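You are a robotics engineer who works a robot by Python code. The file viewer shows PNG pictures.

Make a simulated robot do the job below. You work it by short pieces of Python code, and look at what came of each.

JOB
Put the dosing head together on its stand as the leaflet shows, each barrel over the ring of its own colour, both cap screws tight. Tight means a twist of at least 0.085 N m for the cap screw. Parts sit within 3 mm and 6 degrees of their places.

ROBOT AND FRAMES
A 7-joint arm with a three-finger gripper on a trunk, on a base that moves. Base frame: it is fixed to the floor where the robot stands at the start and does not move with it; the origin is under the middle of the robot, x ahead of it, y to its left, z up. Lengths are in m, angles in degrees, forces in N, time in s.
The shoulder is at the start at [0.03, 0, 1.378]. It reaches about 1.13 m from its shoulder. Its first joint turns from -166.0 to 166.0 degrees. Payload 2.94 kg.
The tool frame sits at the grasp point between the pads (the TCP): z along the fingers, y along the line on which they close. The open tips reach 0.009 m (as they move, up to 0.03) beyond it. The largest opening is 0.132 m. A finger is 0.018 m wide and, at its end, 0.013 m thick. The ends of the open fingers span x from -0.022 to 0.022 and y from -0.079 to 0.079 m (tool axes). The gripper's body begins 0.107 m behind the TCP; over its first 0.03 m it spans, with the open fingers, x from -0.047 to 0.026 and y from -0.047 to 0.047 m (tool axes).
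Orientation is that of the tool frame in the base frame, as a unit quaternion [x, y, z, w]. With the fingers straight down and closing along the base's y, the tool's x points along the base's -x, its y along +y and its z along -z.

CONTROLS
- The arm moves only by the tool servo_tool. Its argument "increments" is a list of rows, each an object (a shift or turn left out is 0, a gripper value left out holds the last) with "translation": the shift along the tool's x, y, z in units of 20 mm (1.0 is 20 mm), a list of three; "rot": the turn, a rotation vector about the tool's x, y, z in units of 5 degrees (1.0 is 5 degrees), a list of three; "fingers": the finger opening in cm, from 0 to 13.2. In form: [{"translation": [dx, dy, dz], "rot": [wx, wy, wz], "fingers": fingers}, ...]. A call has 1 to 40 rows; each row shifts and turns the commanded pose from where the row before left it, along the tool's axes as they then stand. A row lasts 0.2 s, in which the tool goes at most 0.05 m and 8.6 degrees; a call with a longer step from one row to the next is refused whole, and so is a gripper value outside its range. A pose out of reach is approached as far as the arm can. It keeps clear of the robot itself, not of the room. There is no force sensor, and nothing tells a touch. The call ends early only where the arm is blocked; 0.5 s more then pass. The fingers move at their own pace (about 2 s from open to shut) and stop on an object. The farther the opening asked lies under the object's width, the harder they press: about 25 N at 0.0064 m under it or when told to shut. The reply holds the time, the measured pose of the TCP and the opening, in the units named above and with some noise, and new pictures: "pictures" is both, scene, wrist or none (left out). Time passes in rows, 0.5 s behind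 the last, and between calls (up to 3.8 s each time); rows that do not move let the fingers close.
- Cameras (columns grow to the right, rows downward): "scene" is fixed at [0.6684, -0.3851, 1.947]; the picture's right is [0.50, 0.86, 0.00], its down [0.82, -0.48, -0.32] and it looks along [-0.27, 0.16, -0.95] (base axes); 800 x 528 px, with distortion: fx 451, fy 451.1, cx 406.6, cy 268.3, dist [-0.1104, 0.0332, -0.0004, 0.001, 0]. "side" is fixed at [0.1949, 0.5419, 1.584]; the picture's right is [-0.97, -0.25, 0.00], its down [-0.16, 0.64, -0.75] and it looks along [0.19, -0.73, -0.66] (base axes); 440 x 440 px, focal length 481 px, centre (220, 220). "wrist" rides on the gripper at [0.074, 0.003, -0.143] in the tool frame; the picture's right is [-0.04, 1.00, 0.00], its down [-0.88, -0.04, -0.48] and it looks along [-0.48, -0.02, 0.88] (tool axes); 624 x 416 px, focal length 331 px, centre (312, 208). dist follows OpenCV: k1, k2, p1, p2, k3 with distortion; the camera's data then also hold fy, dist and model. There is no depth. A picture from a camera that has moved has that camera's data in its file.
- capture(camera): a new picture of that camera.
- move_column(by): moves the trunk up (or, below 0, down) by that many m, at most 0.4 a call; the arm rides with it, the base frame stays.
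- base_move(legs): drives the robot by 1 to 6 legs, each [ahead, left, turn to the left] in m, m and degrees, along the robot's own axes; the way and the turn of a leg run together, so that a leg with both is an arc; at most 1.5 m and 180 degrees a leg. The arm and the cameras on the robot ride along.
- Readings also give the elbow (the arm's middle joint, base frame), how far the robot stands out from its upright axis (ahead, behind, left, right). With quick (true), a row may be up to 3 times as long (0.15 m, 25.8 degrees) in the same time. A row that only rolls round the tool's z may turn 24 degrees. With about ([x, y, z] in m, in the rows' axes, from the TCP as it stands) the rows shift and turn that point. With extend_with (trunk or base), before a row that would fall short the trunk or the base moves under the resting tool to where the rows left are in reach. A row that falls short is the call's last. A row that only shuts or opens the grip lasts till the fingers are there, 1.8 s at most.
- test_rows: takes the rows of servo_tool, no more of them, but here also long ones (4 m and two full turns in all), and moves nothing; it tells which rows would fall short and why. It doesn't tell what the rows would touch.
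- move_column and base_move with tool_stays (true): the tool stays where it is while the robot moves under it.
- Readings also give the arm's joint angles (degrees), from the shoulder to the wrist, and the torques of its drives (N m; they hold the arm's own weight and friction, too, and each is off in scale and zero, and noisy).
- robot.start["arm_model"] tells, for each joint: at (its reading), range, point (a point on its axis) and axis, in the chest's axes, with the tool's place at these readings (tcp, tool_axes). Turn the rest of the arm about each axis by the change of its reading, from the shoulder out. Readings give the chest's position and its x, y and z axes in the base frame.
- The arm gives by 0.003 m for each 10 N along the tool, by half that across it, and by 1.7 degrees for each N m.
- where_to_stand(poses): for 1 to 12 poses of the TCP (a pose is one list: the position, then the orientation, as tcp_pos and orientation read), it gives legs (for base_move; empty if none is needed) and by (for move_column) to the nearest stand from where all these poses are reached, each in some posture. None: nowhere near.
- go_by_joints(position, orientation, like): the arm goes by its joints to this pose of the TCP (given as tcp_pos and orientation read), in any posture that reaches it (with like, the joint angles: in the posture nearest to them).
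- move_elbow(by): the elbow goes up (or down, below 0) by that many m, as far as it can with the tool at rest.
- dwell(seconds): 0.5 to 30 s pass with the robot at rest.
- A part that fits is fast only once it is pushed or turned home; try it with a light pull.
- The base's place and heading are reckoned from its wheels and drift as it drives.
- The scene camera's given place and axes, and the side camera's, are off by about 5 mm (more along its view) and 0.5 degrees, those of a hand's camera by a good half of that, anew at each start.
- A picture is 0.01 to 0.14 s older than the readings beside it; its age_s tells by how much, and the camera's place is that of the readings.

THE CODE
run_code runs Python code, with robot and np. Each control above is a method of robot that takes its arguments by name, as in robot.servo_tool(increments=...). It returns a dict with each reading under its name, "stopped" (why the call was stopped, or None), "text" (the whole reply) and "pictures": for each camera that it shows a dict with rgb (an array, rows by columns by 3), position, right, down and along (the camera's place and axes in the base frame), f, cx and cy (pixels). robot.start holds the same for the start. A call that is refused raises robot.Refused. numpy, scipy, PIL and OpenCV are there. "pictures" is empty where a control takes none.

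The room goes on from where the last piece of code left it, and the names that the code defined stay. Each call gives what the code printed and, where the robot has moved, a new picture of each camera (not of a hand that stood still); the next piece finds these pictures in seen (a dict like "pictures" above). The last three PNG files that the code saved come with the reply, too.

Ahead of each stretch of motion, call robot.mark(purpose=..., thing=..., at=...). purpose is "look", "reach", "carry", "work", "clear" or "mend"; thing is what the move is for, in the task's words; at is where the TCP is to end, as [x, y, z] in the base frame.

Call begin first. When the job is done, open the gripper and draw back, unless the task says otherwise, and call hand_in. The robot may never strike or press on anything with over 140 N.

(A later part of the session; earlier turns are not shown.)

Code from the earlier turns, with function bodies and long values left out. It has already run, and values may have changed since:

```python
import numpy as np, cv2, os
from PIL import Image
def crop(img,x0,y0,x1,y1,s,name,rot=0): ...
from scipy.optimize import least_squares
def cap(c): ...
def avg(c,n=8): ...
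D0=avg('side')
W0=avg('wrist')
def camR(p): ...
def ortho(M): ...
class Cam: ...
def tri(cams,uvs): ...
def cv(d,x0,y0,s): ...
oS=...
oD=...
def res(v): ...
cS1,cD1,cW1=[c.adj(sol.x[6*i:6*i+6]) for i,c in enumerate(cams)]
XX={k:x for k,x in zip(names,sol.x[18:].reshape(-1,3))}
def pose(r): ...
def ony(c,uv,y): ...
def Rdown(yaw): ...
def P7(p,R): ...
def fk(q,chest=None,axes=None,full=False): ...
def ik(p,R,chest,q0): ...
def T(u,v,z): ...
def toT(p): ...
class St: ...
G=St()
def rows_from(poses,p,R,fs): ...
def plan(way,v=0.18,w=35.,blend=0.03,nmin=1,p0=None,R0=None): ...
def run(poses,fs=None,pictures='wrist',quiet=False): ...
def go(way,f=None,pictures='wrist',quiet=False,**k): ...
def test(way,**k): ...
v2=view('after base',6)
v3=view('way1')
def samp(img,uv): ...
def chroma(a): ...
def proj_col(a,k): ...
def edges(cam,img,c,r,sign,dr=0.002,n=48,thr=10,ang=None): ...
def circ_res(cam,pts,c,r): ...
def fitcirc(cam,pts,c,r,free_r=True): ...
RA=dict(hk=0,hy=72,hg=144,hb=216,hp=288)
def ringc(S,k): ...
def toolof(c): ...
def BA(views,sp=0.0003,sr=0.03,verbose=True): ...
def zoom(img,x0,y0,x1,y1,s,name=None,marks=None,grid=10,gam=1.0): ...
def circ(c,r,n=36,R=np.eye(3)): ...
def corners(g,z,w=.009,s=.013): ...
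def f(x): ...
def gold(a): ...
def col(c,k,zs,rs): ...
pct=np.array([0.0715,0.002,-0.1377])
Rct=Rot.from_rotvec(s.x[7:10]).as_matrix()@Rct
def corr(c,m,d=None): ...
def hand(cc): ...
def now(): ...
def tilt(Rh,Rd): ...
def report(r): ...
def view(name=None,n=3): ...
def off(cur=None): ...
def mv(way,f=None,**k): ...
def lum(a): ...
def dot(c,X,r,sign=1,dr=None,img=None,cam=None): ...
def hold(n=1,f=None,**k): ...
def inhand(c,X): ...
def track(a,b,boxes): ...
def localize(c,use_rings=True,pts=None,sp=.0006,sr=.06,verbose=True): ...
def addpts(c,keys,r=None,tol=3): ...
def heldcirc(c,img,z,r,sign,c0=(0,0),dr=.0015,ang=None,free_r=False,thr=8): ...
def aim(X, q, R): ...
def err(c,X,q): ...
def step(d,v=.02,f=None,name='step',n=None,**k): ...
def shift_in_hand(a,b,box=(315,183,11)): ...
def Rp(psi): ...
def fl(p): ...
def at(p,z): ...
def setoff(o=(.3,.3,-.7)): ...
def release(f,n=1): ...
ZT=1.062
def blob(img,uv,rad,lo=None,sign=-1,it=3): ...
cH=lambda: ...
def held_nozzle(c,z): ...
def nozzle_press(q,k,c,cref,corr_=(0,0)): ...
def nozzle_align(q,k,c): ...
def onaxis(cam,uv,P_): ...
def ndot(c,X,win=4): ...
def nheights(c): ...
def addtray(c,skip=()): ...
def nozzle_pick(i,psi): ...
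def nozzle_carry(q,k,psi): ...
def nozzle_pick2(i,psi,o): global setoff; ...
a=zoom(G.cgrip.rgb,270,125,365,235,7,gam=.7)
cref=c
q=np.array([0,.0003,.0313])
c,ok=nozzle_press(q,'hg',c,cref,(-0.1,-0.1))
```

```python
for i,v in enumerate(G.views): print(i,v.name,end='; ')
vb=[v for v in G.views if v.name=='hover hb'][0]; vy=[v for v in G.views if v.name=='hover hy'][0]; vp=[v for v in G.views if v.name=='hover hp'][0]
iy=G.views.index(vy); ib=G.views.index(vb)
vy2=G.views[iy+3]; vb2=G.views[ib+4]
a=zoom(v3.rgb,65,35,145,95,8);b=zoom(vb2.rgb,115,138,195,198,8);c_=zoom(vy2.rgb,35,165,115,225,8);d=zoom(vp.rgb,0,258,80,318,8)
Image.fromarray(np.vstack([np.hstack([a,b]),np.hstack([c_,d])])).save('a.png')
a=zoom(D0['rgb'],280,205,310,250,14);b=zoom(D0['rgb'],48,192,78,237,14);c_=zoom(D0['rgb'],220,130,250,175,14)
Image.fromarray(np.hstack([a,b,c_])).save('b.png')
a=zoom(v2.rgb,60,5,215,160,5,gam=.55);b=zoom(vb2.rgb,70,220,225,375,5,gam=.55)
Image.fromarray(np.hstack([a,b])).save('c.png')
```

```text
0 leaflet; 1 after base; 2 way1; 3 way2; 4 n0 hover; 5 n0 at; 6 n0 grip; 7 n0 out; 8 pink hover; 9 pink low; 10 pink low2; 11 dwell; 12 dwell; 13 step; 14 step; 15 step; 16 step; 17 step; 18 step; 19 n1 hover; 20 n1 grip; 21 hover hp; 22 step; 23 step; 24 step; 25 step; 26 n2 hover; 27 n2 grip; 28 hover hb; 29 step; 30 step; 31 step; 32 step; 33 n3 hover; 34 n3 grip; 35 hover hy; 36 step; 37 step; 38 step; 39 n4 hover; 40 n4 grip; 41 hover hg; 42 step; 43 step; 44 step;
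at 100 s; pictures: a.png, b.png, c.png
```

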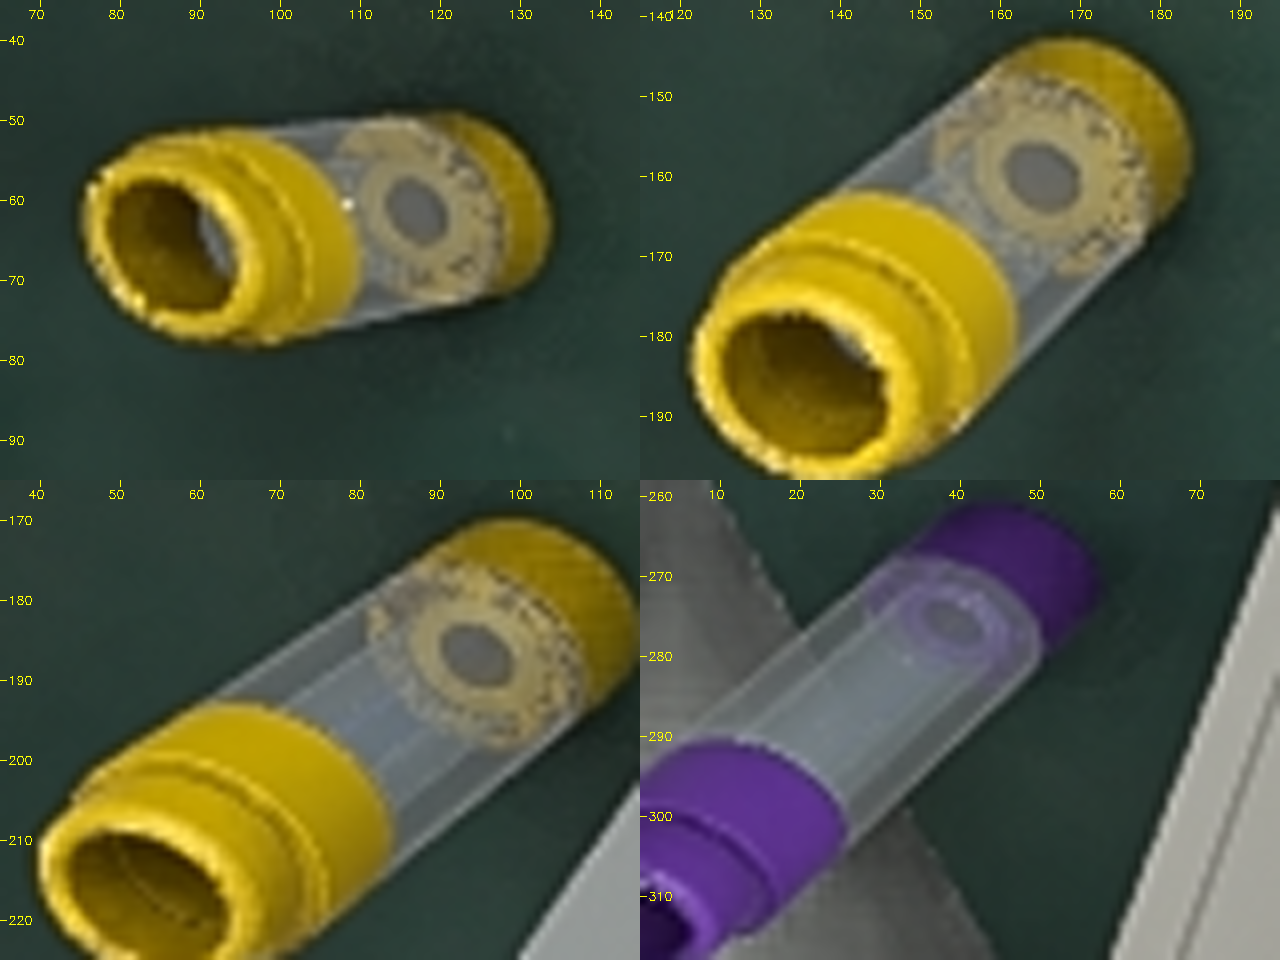

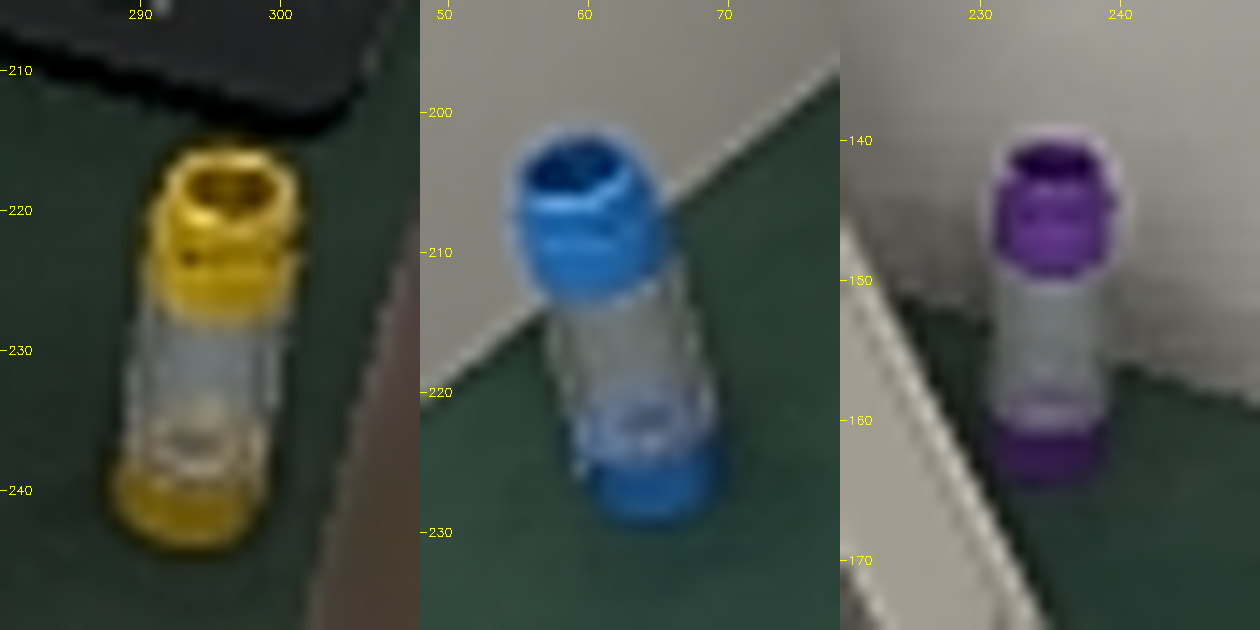

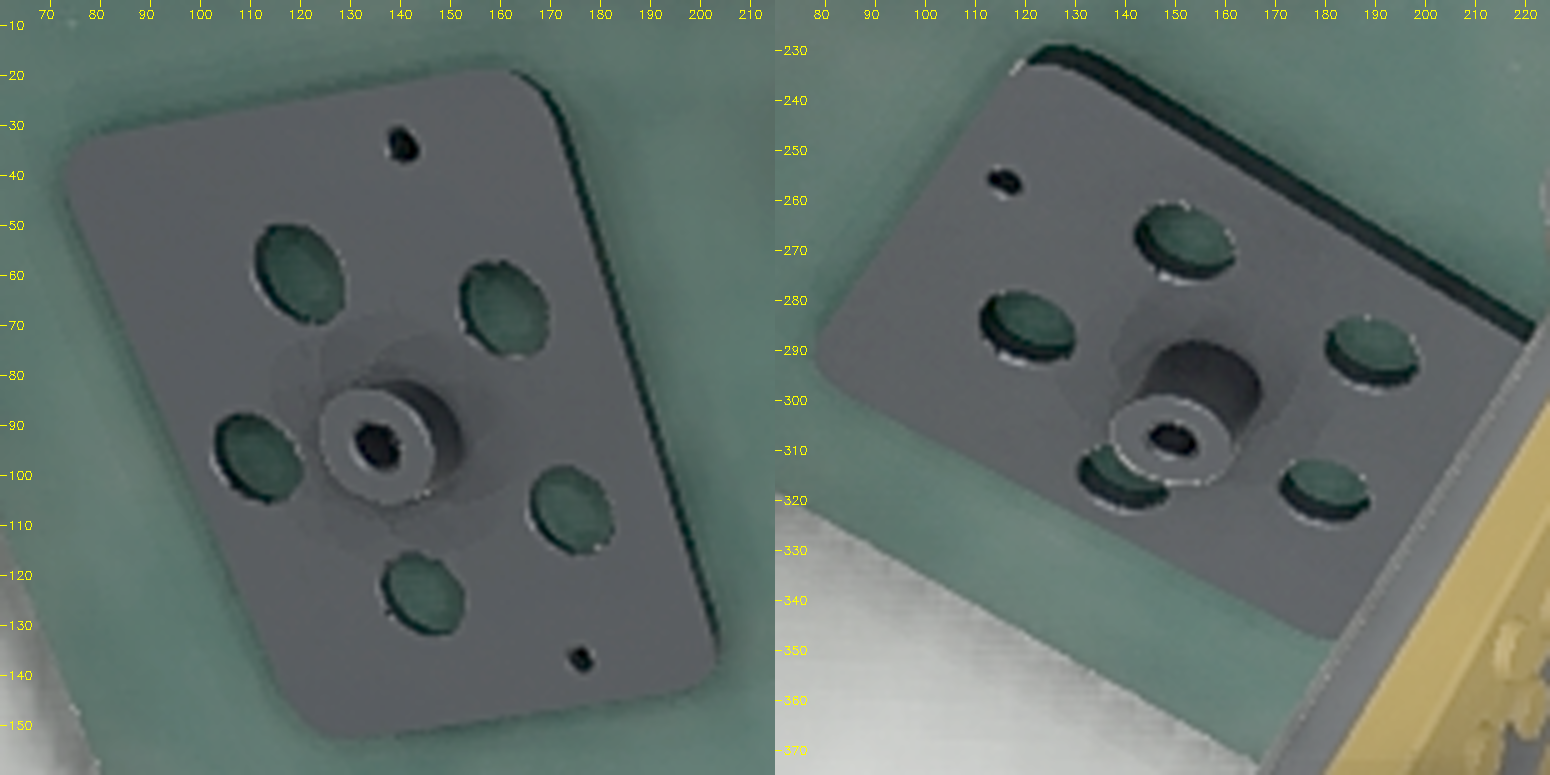

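```python
cs=[v3.cc,vb2.cc,vy2.cc]
top=tri(cs,[(86.6,65.7),(135.6,186.2),(53.5,216.5)]); sock=tri(cs,[(117,61.7),(165.5,160.3),(94.5,186.7)]); print(toT(top),toT(sock))
pl={}
for k,(a,b) in dict(h1=((120,59.6),(151.8,268.4)),h2=((160.8,66.8),(189.4,290.4)),h3=((174.2,107),None),h4=((144.4,123.8),(180,318.2)),h5=((111.5,96.5),(120.4,285.4)),sa=((140.6,34),(116,256.4)),hub=((135.5,94.2),(149.4,307.8))).items():
    pl[k]=(a,b)
print('hub',toT(tri([v2.cc,vb2.cc],pl['hub'])),'sa',toT(tri([v2.cc,vb2.cc],pl['sa'])),'h1',toT(tri([v2.cc,vb2.cc],pl['h1'])),'h2',toT(tri([v2.cc,vb2.cc],pl['h2'])))
# register fixed cameras
K={k:ringc(G.S,k) for k in RA}; K.update({k:G.L[k] for k in['pA','pB','rod','s0','s1','l0','l1','l3','l4']}); K['By']=top; K['hub']=tri([v2.cc,vb2.cc],pl['hub'])
A=np.array([XX[k] for k in K]);B=np.array([K[k] for k in K]); print(np.round(toT(B-A)*1e3,1).T)
dm=(B-A).mean(0); XN={k:v+dm for k,v in XX.items()}
def reg(c,o):
    ks=[k for k in K if k in o]
    s=least_squares(lambda d: np.r_[((c.adj(d).proj(np.array([K[k] for k in ks]))-np.array([o[k] for k in ks]))/.3).ravel(),(d[:3]-dm)/.003,d[3:]/np.radians(.15)],np.r_[dm,0,0,0],x_scale=1e-3,loss='soft_l1'); print(np.round(s.x*1e3,1),np.abs(s.fun).mean()); return c.adj(s.x)
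cS2,cD2=reg(cS1,oS),reg(cD1,oD)
for k in ['By','Bp','Bk','Bg','Bb']:
    print(k,toT(XN[k]),toT(cS2.onz(oS[k],top[2])),toT(cD2.onz(oD[k],top[2])) if k in oD else '')
for k in ['lf1','lf2','lf3','lf4','lf5','knob','disc','hub']: print(k,toT(XN[k]))
def barrel_marks(cam,P_,z0,prof): return [cam.proj(circ(at(P_,z0+h),r,28)) for h,r in prof]
prof=[(0,.011),(.013,.011),(.047,.011),(.062,.011),(.069,.0095),(.069,.007)]
z0=top[2]-.069
a=zoom(vb2.rgb,115,138,195,203,9,marks=barrel_marks(vb2.cc,top,z0,prof));b=zoom(vy2.rgb,35,165,120,230,9,marks=barrel_marks(vy2.cc,top,z0,prof))
Image.fromarray(np.hstack([a,b])).save('a.png')
zoom(D0['rgb'],60,0,440,220,4,'b.png',gam=1.3,grid=20)
```

```text
[ 0.2972 -0.2364  0.867 ] [ 0.2976 -0.2358  0.8122]
hub [ 0.3863 -0.3829  0.8238] sa [ 0.3247 -0.3663  0.8068] h1 [ 0.3637 -0.4401  0.7217] h2 [ 0.3769 -0.3284  0.8389]
[[ 2.7  2.6  3.2  3.   2.9  2.8  2.8  2.5  3.2  2.8  1.3  1.7  3.1  2.5  2.2  3. ]
 [ 3.   3.1  3.   3.1  3.1  3.3  2.3  2.9  2.6  2.6  3.6  3.4  6.   6.1  3.3  3.5]
 [-2.2 -2.6 -2.3 -2.4 -2.4 -2.6 -2.3 -3.5 -5.4 -5.3 -3.9 -3.3 -6.9 -6.2 -2.4 -3.8]]
[ 3.2  3.3 -3.7 -0.8 -0.1 -0.6] 0.6741324481555906
[ 1.6  3.7 -0.2  0.6  0.9  2.3] 1.0414868088950375
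By [ 0.2977 -0.2363  0.8658] [ 0.2989 -0.2357  0.867 ] [ 0.2971 -0.2374  0.867 ]
Bp [ 0.5738 -0.4588  0.8658] [ 0.5744 -0.4573  0.867 ] [ 0.5732 -0.4593  0.867 ]
Bk [ 0.753  -0.4405  0.8662] [ 0.7528 -0.4398  0.867 ] 
Bg [ 0.8055 -0.129   0.8661] [ 0.8054 -0.1293  0.867 ] 
Bb [ 0.8057 -0.0112  0.8666] [ 0.8057 -0.0115  0.867 ] [ 0.8064 -0.0103  0.867 ]
lf1 [0.5433 0.0213 0.8025]
lf2 [ 0.541  -0.3981  0.8038]
lf3 [ 0.6915 -0.4001  1.0603]
lf4 [0.6946 0.0191 1.0619]
lf5 [0.7349 0.0203 0.7997]
knob [ 0.4149 -0.257   0.811 ]
disc [0.6924 0.1081 0.8195]
hub [ 0.3859 -0.383   0.824 ]
at 100 s; pictures: a.png, b.png
```

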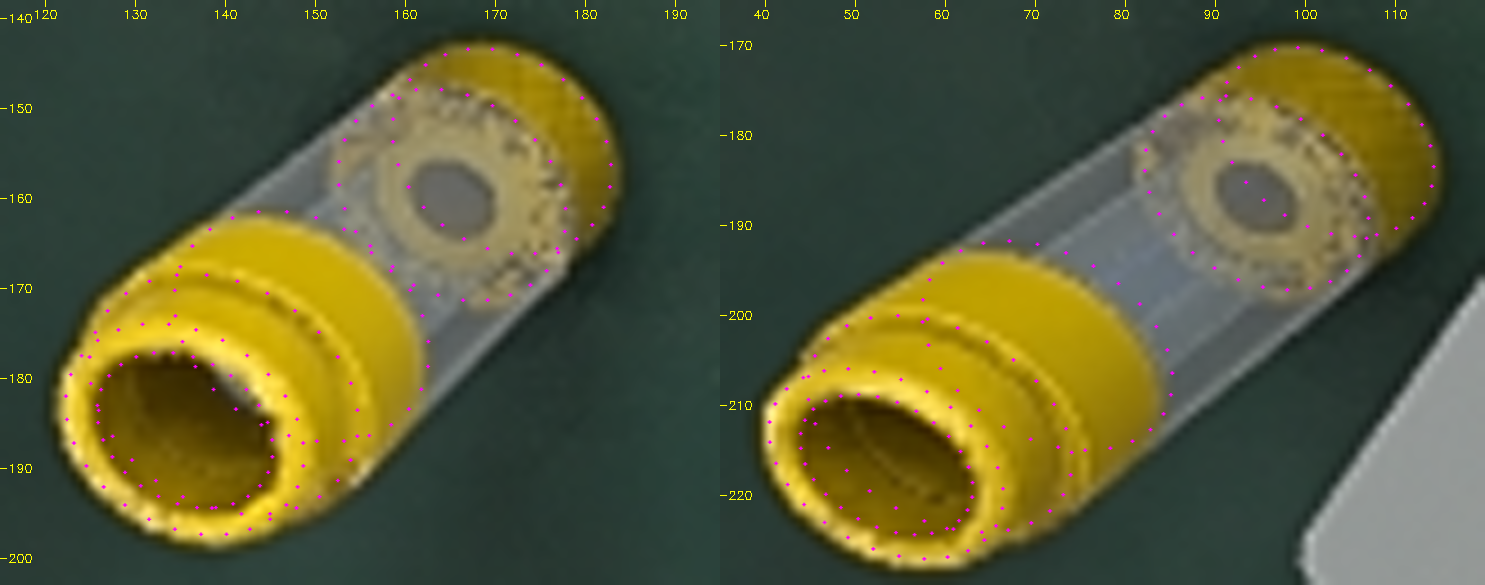

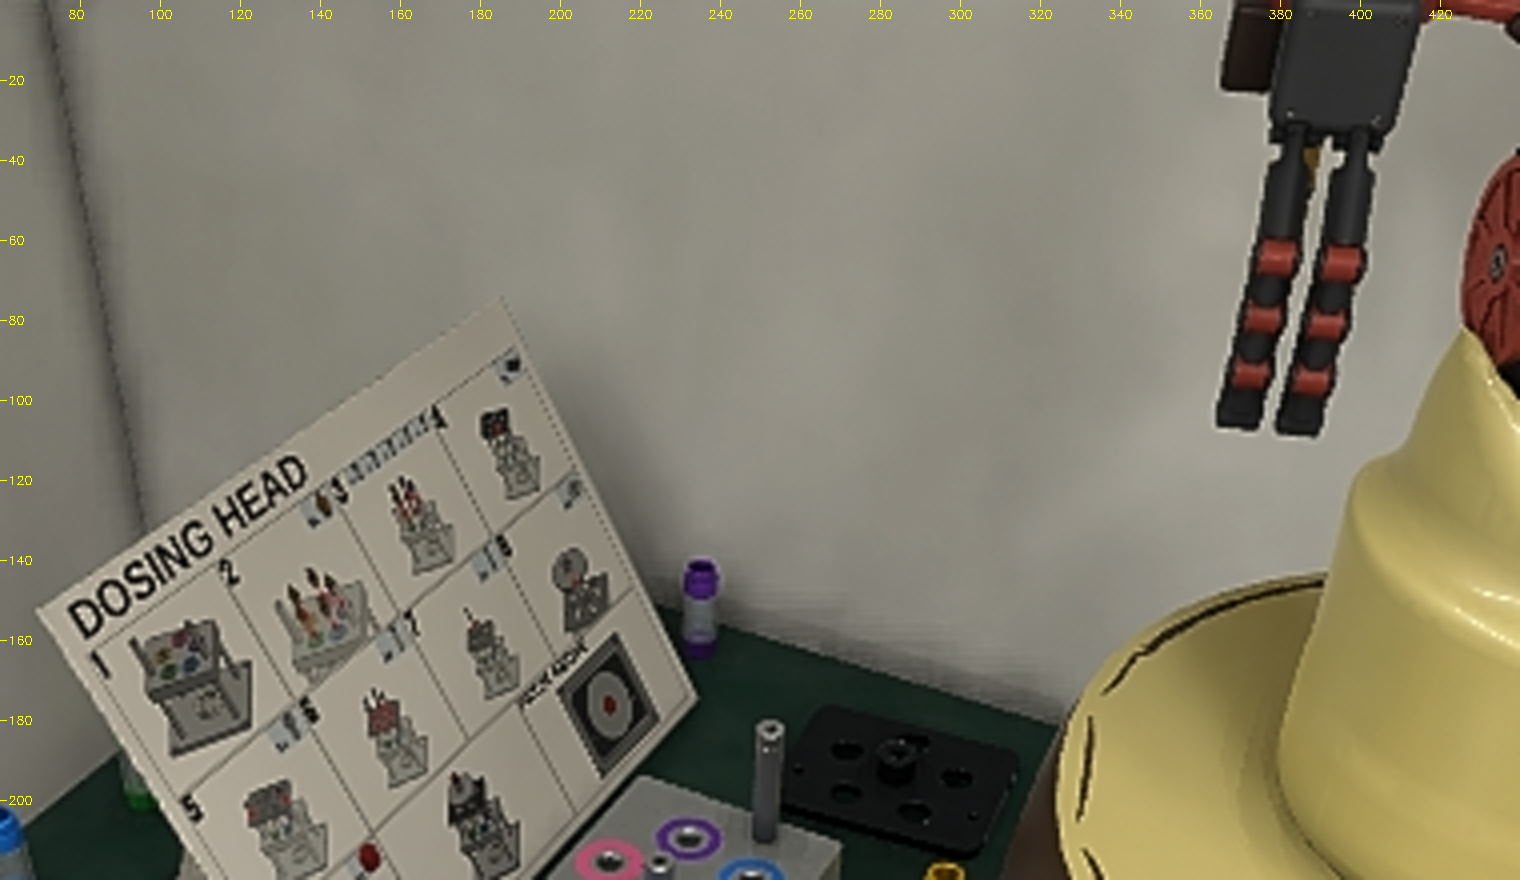

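```python
Sx=avg('scene',3)
a=zoom(Sx['rgb'],240,100,320,270,5,gam=.6);b=zoom(Sx['rgb'],290,440,370,528,5,gam=.6);c_=zoom(W0['rgb'],200,0,300,100,5,gam=.6)
im=np.zeros((950,1300,3),np.uint8); im[:850,:400]=a; im[:440,400:800]=b; im[:500,800:1300]=c_; Image.fromarray(im).save('a.png')
Dx=avg('side',3)
Image.fromarray(np.hstack([zoom(Dx['rgb'],190,40,300,240,5,gam=.8),zoom(Sx['rgb'],350,110,475,235,8,gam=.8)[:, :900]])).save('b.png')
print(toT(hand(c.cc)[0]))
for vv in (G.views[32],G.views[21]):
    pass
zoom(G.views[32].rgb,0,230,280,416,4,'c.png',gam=.8)
```

```text
[ 0.3653 -0.0723  0.9537]
at 100 s; pictures: a.png, b.png, c.png
```

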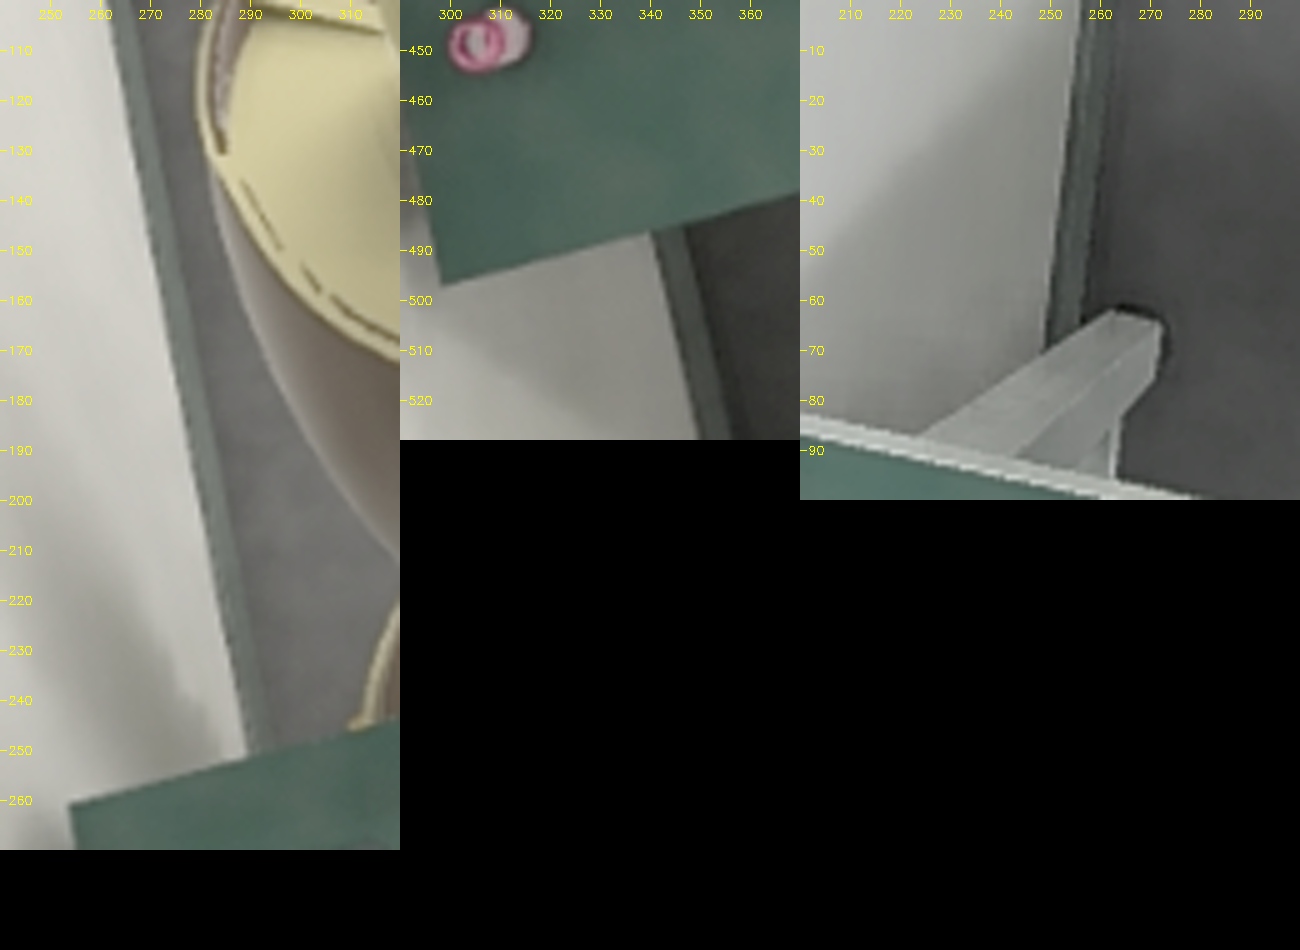

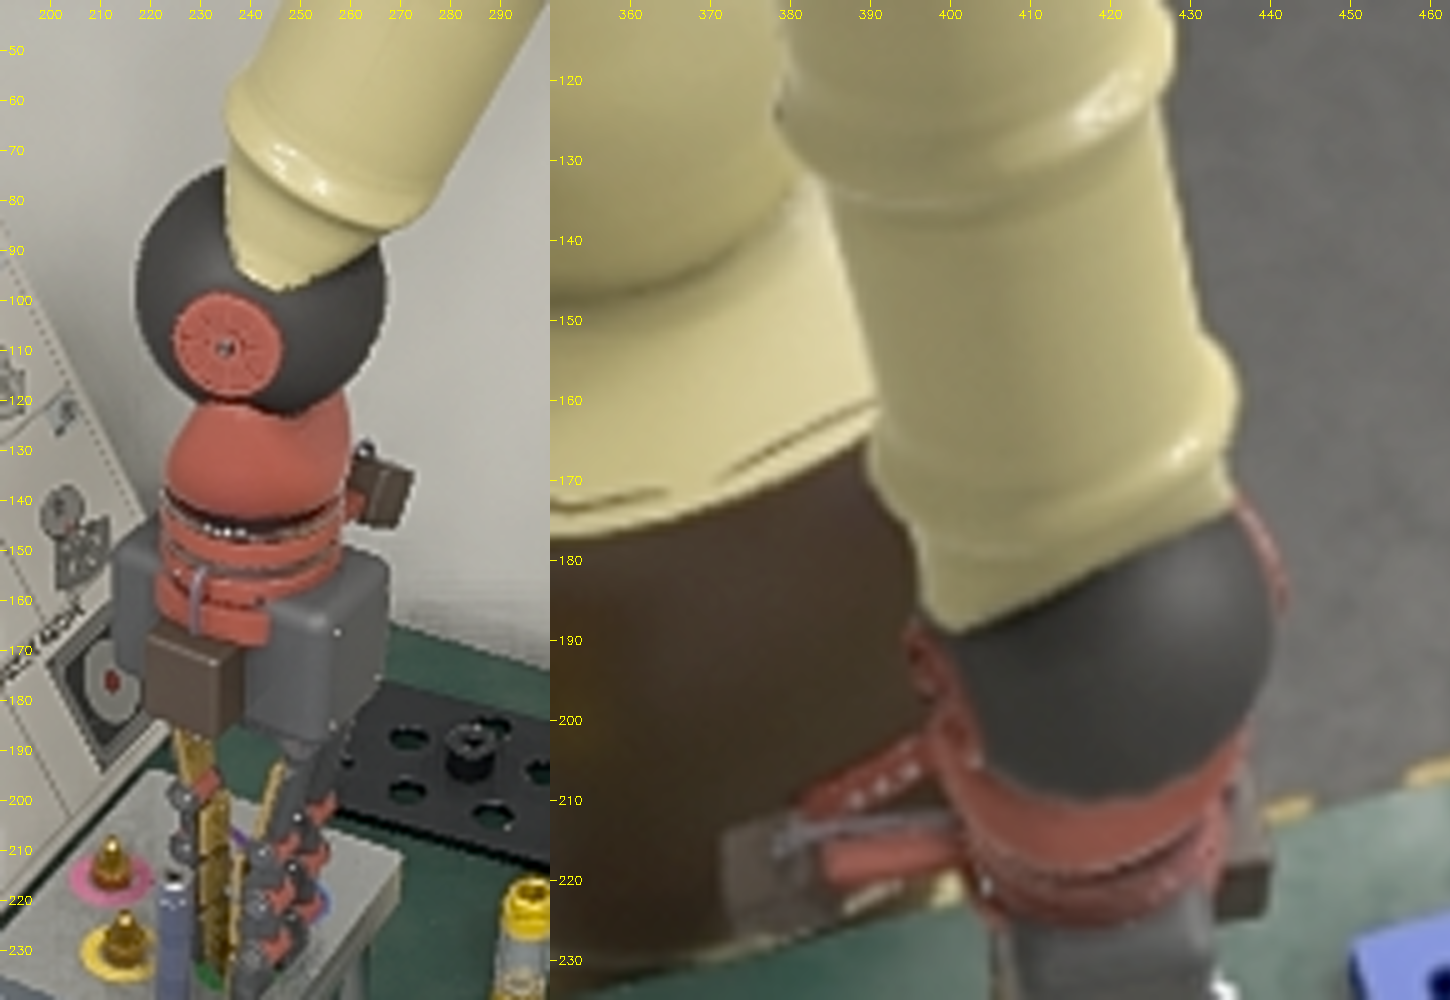

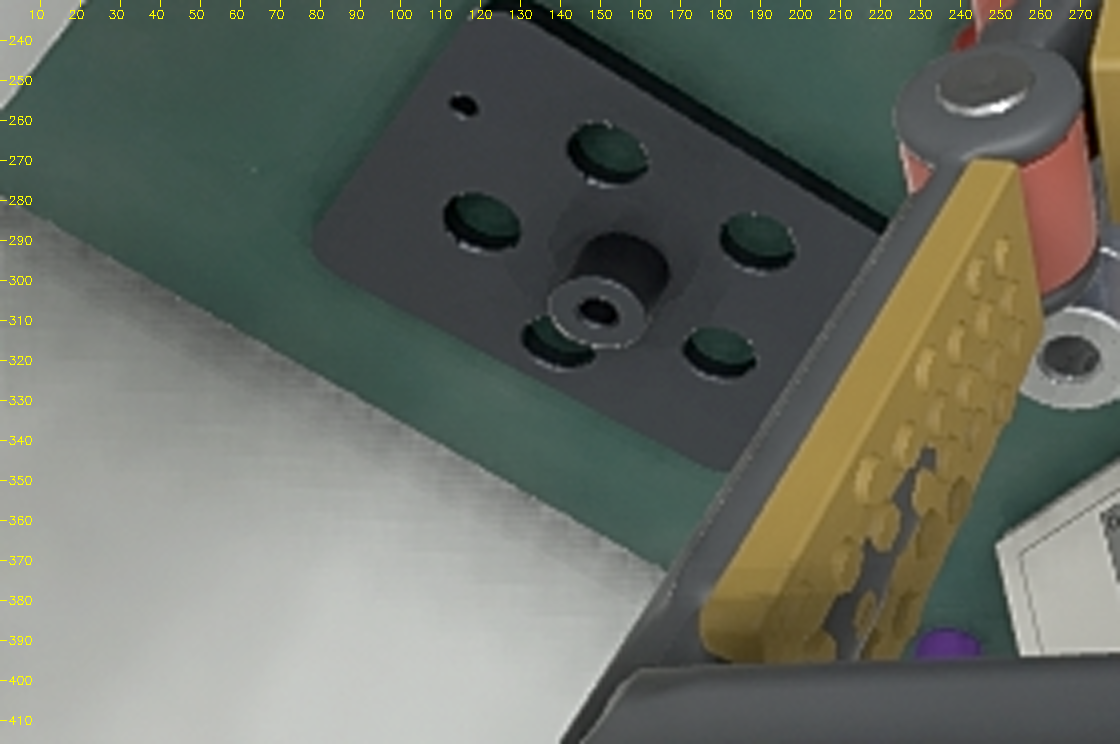

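```python
cW2=cW1.adj(np.r_[dm,0,0,0])
for nm,cc_,top_,foot in [('scene',cS2,[(262,100),(289.6,251),(340,486.5),(349.5,528)],[(266.6,100),(294.6,250),(346.5,485),(356.5,528)]),('W0',cW2,[(255.5,0),(249,69)],[(263,0),(257,64)])]:
    for uv in foot: print(nm,'foot',toT(cc_.onz(uv,0)))
    for uv in top_: print(nm,'top',[toT(cc_.onz(uv,z)).round(3) for z in(.06,.08,.1)])
for uv in [(2,279),(165,372)]: print('table edge',toT(G.views[32].cc.onz(uv,.7975)))
w=hand(c.cc)[0]+[0,0,.268]; print('wrist ball radius',25/480.6*np.linalg.norm(w-cD2.pos),23/451*np.linalg.norm(w-cS2.pos))
print('cam housing',toT(tri([cS2,cD2],[(373,220),(269,139)]))-toT(hand(c.cc)[0]))
print(G.last['elbow'],G.last['chest position'])
```

```text
scene foot [-1.0069 -0.5095  0.    ]
scene foot [-0.1118 -0.513   0.    ]
scene foot [ 0.9366 -0.5075  0.    ]
scene foot [ 1.1038 -0.5074  0.    ]
scene top [array([-0.96 , -0.523,  0.06 ]), array([-0.942, -0.52 ,  0.08 ]), array([-0.924, -0.516,  0.1  ])]
scene top [array([-0.087, -0.526,  0.06 ]), array([-0.078, -0.523,  0.08 ]), array([-0.069, -0.519,  0.1  ])]
scene top [array([ 0.93 , -0.524,  0.06 ]), array([ 0.928, -0.52 ,  0.08 ]), array([ 0.926, -0.517,  0.1  ])]
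scene top [array([ 1.086, -0.524,  0.06 ]), array([ 1.083, -0.52 ,  0.08 ]), array([ 1.079, -0.517,  0.1  ])]
W0 foot [ 0.0806 -0.5135  0.    ]
W0 foot [ 0.2823 -0.5063  0.    ]
W0 top [array([ 0.088, -0.529,  0.06 ]), array([ 0.089, -0.526,  0.08 ]), array([ 0.09 , -0.523,  0.1  ])]
W0 top [array([ 0.297, -0.524,  0.06 ]), array([ 0.295, -0.521,  0.08 ]), array([ 0.292, -0.518,  0.1  ])]
table edge [ 0.2543 -0.4988  0.7975]
table edge [ 0.4761 -0.4989  0.7975]
wrist ball radius 0.04207965520339019 0.0423543884675592
cam housing [-0.0154 -0.0906  0.1465]
[0.1247, -0.1516, 1.5851] [-0.0305, -0.1467, 1.2054]
at 100 s; pictures: none, as the robot has not moved
```

```python
G.L['By']=at(top,.8672)
for k,(u,v) in dict(Bp=(.5738,-.4585),Bk=(.753,-.440),Bg=(.8054,-.1292),Bb=(.8058,-.0112)).items(): G.L[k]=T(u,v,.8672)
def boxd(P_,x0,x1,y0,y1): return np.hypot(max(x0-P_[0],0,P_[0]-x1),max(y0-P_[1],0,P_[1]-y1))
def clearance(X,psi,obst,gap,th=.019,w=.024,wt=.011):
    R=Rp(psi); m=1
    for P_,r in obst:
        d=R.T@(at(P_,0)-at(X,0))
        m=min(m,boxd(d,-w,w,gap/2,gap/2+th)-r,boxd(d,-wt,wt,-gap/2-th,-gap/2)-r)
    return m
posts=[(G.L['pA'],.007),(G.L['pB'],.007)]
order=['hg','hb','hy','hp','hk']
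for i,k in enumerate(order):
    ob=posts+[(ringc(G.S,j),.0115) for j in order[:i]]
    print(k,[(psi,round(clearance(ringc(G.S,k),psi,ob,.031)*1e3)) for psi in range(-160,171,10) if clearance(ringc(G.S,k),psi,ob,.031)>.004])
Bg=G.L['Bg']
test([(at(G.p,1.06),None),(T(.62,-.12,1.14),Rp(75)),(at(Bg,1.12),None),(at(Bg,.864),None),(at(Bg,1.06),None),(T(.75,-.129,1.155),None),(T(.6,-.129,1.155),None)])
Bk=G.L['Bk']
test([(at(G.p,1.06),None),(T(.6,-.3,1.14),Rp(0)),(at(Bk,1.15),None),(at(Bk,.864),None)])
```

```text
hg [(-150, 9), (-140, 13), (-130, 16), (-120, 19), (-110, 16), (-100, 11), (-90, 7), (60, 7), (70, 11), (80, 16), (90, 19), (100, 16), (110, 13), (120, 9)]
hb [(-90, 6), (-80, 11), (-70, 9), (-60, 5), (60, 5), (70, 8), (80, 12), (90, 16), (100, 17), (110, 12), (120, 7)]
hy [(-160, 7), (-30, 9), (-20, 10), (-10, 7), (170, 6)]
hp [(-160, 10), (-150, 9), (-20, 7), (-10, 12), (0, 9), (10, 6)]
hk [(-110, 4), (-100, 10), (-90, 15), (-80, 10), (-70, 4)]
every row is in reach
every row is in reach
at 100 s; pictures: scene, wrist, side
```

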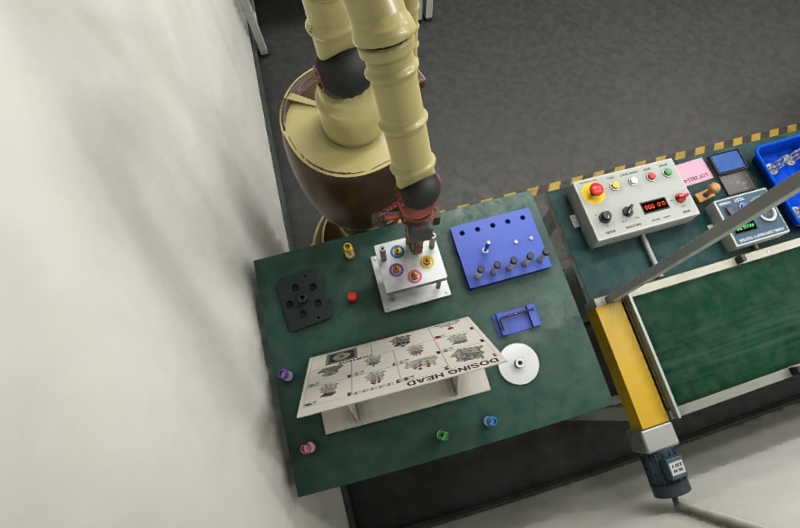

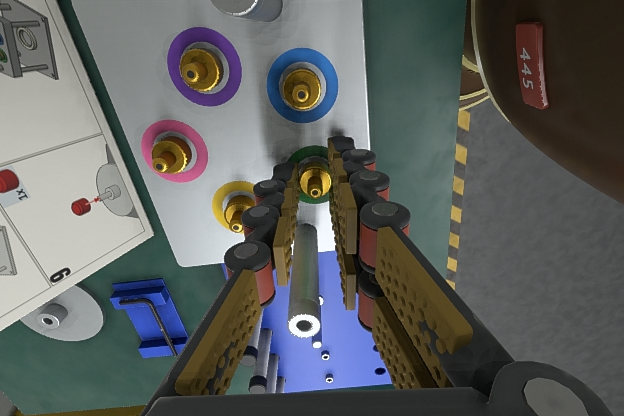

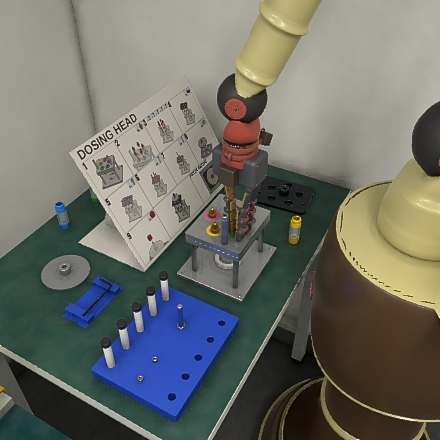

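```python
robot.mark(purpose='clear',thing='nozzle',at=fl(at(G.p,1.06)))
release(2.6)
robot.mark(purpose='reach',thing='green barrel',at=fl(at(Bg,.864)))
setoff((0,1,-.5)); p=G.p-G.op
ps=plan([(a+G.op,None if b is None else G.oR@b) for a,b in [(at(p,1.075),None),(T(.62,-.125,1.13),Rp(90)),(at(Bg,1.13),None),(at(Bg,.912),None)]],v=.22,blend=.045)
fs=[None]*len(ps); fs[5]=4.0
run(ps,fs); c=view('Bg hover')
zoom(c.rgb,240,110,400,250,6,'a.png',marks=barrel_marks(c.cc,Bg,.7975,[(0,.0113),(.0697,.0097)]),gam=.7)
```

```text
t=105.9 stop=None hand=[ 0.8038 -0.1281  0.9096] hand-cmd=[-1.6  0.1 -1.9] rot=[-0.1   0.04 -0.08] tiltz=[0.16 0.05] read-hand=[ 2.2 -0.7  0.5] gap=0.0396 q=[14.0, 50.9, 19.5, 54.1, 0.2, 55.0, -89.3] tau=[0.09, -36.57, -23.75, -12.47, -0.03, 0.01, 0.04]
at 106 s; pictures: scene, wrist, side, a.png
```

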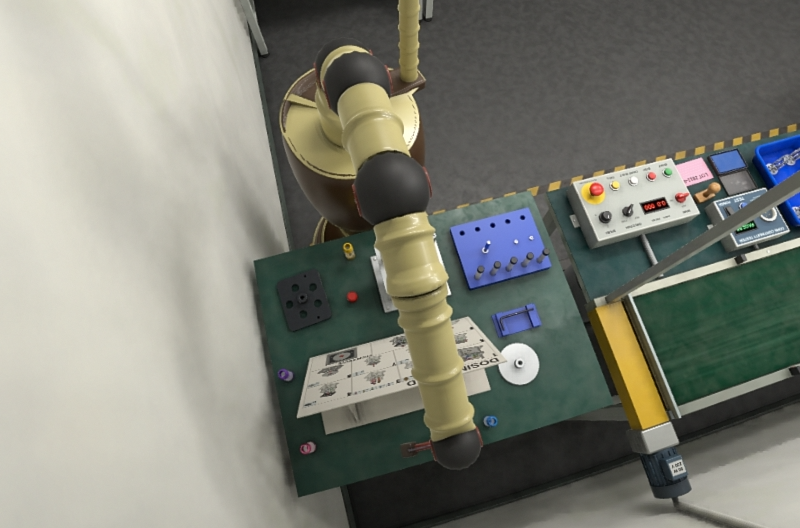

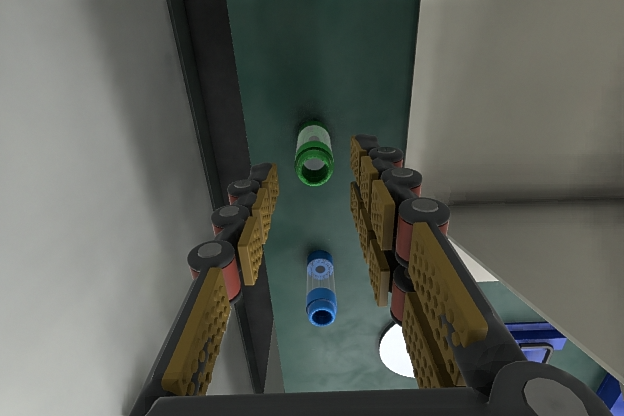

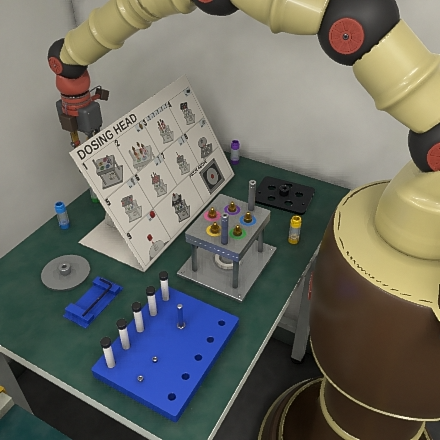

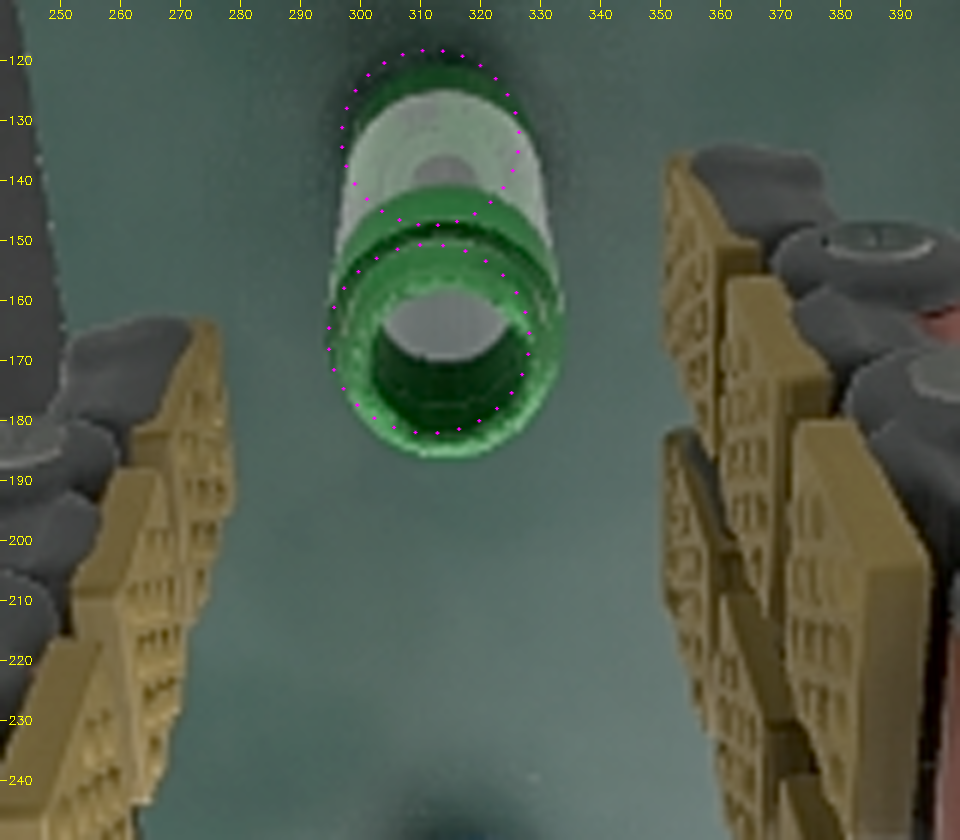

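```python
def colimg(c,ref):
    a=c.f32; ref=np.array(ref,float); d=ref-ref.mean(); d/=np.linalg.norm(d)
    return ((a-a.mean(2,keepdims=True))@d).astype(np.float32)
BCOL=dict(By=(200,170,10),Bg=(40,120,45),Bb=(35,110,190),Bp=(100,45,150),Bk=(190,60,110))
# name: (h, r, side(0 near,180 far), half range, sign of colour change outward)
BM=dict(A=[.0692,.0098,180,75,-1],B=[.048,.0113,0,65,-1],C=[.013,.0113,0,60,1])
def arcs(cam,img,base,model,dr=.0015,thr=6,n=21):
    out={}; a0=np.degrees(np.arctan2(*(cam.pos-base)[[1,0]]))
    for k,(h,r,side,hr,sg) in model.items():
        out[k]=edges(cam,img,base+[0,0,h],r,sg,dr,n=n,thr=thr,ang=(a0+side-hr,a0+side+hr))
    return out
def arcres(cam,E,base,model): return np.concatenate([circ_res(cam,E[k],base+[0,0,model[k][0]],model[k][1]) for k in E if len(E[k])])
vs=[v3]+G.views[28:33]+G.views[35:39]; base=at(G.L['By'],.7975)
for it in range(2):
    Es=[arcs(v.cc,colimg(v,BCOL['By']),base,BM,dr=.002 if it==0 else .001) for v in vs]
    def f(x):
        m={k:[x[2+2*i],x[3+2*i]] for i,k in enumerate(BM)}; b=np.r_[x[:2],.7975]
        return np.concatenate([arcres(v.cc,E,b,m) for v,E in zip(vs,Es)])
    s=least_squares(f,np.r_[base[:2],[BM[k][j] for k in BM for j in(0,1)]],loss='soft_l1',f_scale=.3,x_scale=1e-3)
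    base=np.r_[s.x[:2],.7975]
    for i,k in enumerate(BM): BM[k][:2]=s.x[2+2*i:4+2*i]
    print(toT(base),s.x[2:],np.median(abs(s.fun)),len(s.fun))
G.L['By']=at(base,.8672)
def fitbarrel(c,k,base,cam=None,zsig=.001,its=(.004,.002,.001),model=None):
    cam=c.cc if cam is None else cam; img=colimg(c,BCOL[k]); z0=base[2]; base=np.array(base); model=BM if model is None else model
    for dr in its:
        E=arcs(cam,img,base,model,dr)
        s=least_squares(lambda b: np.r_[arcres(cam,E,b,model)/.3/2,(b[2]-z0)/zsig],base,loss='soft_l1',f_scale=.5,x_scale=1e-3); base=s.x
    return base,E,np.median(abs(s.fun))*.6
b,E,md=fitbarrel(c,'Bg',at(Bg,.7975)+T(-.0015,.0015,0)); print(toT(b),md,{k:len(E[k]) for k in E}); print(toT(fitbarrel(c,'Bg',b,zsig=.1)[0]))
b2,E2,md=fitbarrel(c,'Bb',at(G.L['Bb'],.7975)+T(-.0015,.0015,0)); print(toT(b2),md,{k:len(E2[k]) for k in E2}); print(toT(fitbarrel(c,'Bb',b2,zsig=.1)[0]))
a=zoom(c.rgb,280,110,350,200,8,marks=list(E.values()),gam=.7);a2=zoom(c.rgb,285,245,355,335,8,marks=list(E2.values()),gam=.7)
Image.fromarray(np.hstack([a,a2])).save('a.png')
```

```text
[ 0.2975 -0.2362  0.7975] [0.0702 0.0099 0.0497 0.011  0.0135 0.0116] 0.09612999337122875 621
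[ 0.2975 -0.2361  0.7975] [0.0703 0.0099 0.0503 0.0112 0.0135 0.0116] 0.03972816281152544 618
[ 0.8037 -0.1284  0.801 ] 0.0859178469696466 {'A': 21, 'B': 21, 'C': 8}
[ 0.8037 -0.1285  0.8013]
[ 0.8035 -0.009   0.7976] 0.03921327864724818 {'A': 21, 'B': 21, 'C': 0}
[ 0.8035 -0.0093  0.798 ]
at 106 s; pictures: a.png
```

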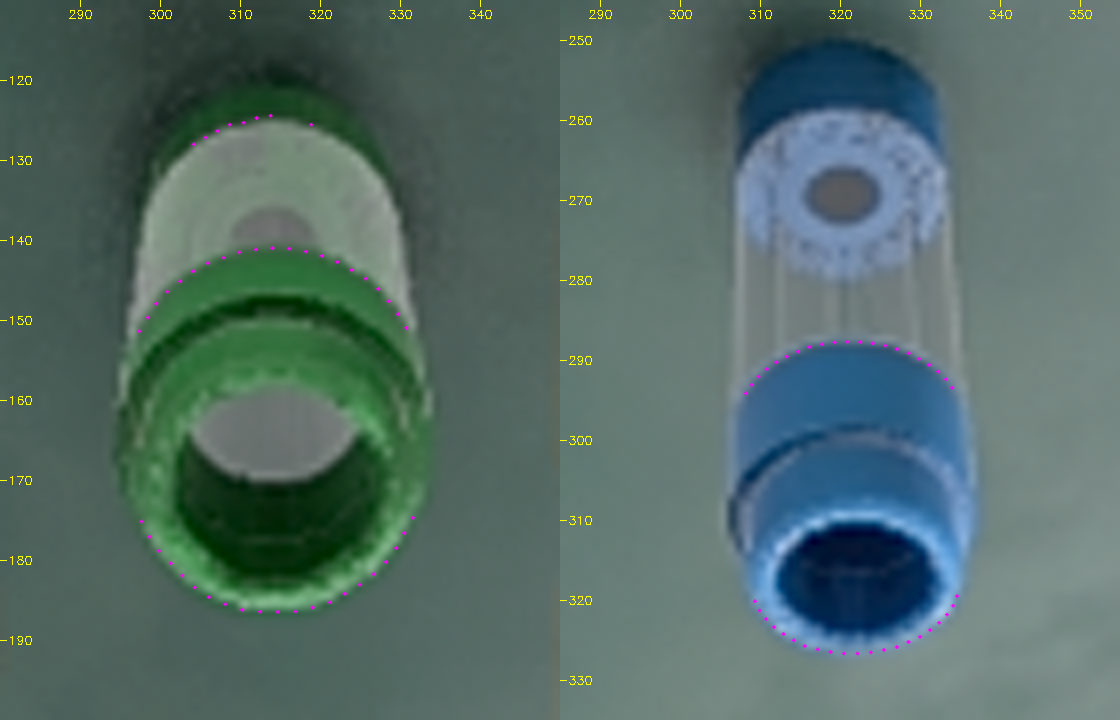

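```python
def arcs2(cam,c,k,base,dr,model=None):
    model=BM if model is None else model
    E=arcs(cam,colimg(c,BCOL[k]),base,{j:model[j] for j in model if j!='C'},dr)
    if 'C' in model:
        m=list(model['C']); m[4]=-1; E.update(arcs(cam,c.f32.min(2),base,{'C':m},dr,thr=12))
    return E
def fitbarrel(c,k,base,cam=None,zsig=.0003,its=(.004,.002,.001),model=None):
    cam=c.cc if cam is None else cam; z0=base[2]; base=np.array(base); model=BM if model is None else model
    for dr in its:
        E=arcs2(cam,c,k,base,dr,model)
        s=least_squares(lambda b: np.r_[arcres(cam,E,b,model)/.3/2,(b[2]-z0)/zsig*3],base,loss='soft_l1',f_scale=3,x_scale=1e-3); base=s.x
    return base,E,np.median(abs(s.fun))*.6
for k,bb in(('Bg',b),('Bb',b2)):
    r1=fitbarrel(c,k,at(bb,.798)); r2=fitbarrel(c,k,at(bb,.798),zsig=1); print(k,toT(r1[0]),r1[2],toT(r2[0]),r2[2],{j:len(e) for j,e in r1[1].items()})
    G.L[k]=at(r1[0],.8677)
qB=np.array([0,.0004,.0665])
def barrel_grip(c,k):
    b=at(G.L[k],.798); p,R=hand(c.cc); d=aim(b,qB,R)-p; print('move',np.round(toT(d)*1e3,1))
    go([(G.p+[d[0],d[1],-.006],None),(G.p+d,None)],v=.06,blend=.01,quiet=True); c1=view(k+' at')
    return c1
FH=np.diag([1.,-1,-1]); cHF=Cam(W0,FH@pct,FH@Rct)
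def held_barrel(c,k,q,zsig=.0003,its=(.003,.0015,.001)):
    b,E,md=fitbarrel(c,k,FH@q,cam=cHF,zsig=zsig,its=its); return FH@b,E,md
c1=barrel_grip(c,'Bg'); z=hand(c1.cc)[0][2]-.798; print(z,pose(G.last)[0][2]-.798)
q,E,md=held_barrel(c1,'Bg',np.array([0,0,z])); print(q,md,held_barrel(c1,'Bg',np.array([0,0,z]),1)[0])
zoom(c1.rgb,260,120,380,250,7,'a.png',marks=list(E.values()),gam=.7)
```

```text
Bg [ 0.8038 -0.1273  0.7981] 0.23038505726623787 [ 0.8038 -0.1282  0.8005] 0.118919767871795 {'A': 21, 'B': 21, 'C': 21}
Bb [ 0.8036 -0.0093  0.798 ] 0.07501108934337017 [ 0.8036 -0.0092  0.7979] 0.0703787311641858 {'A': 21, 'B': 21, 'C': 21}
move [  0.2   0.7 -45.1]
0.06720776883480706 0.0673999999999999
[ 0.0005 -0.0007  0.0672] 0.11901998674326657 [ 0.0006 -0.0007  0.0669]
at 108 s; pictures: scene, wrist, side, a.png
```

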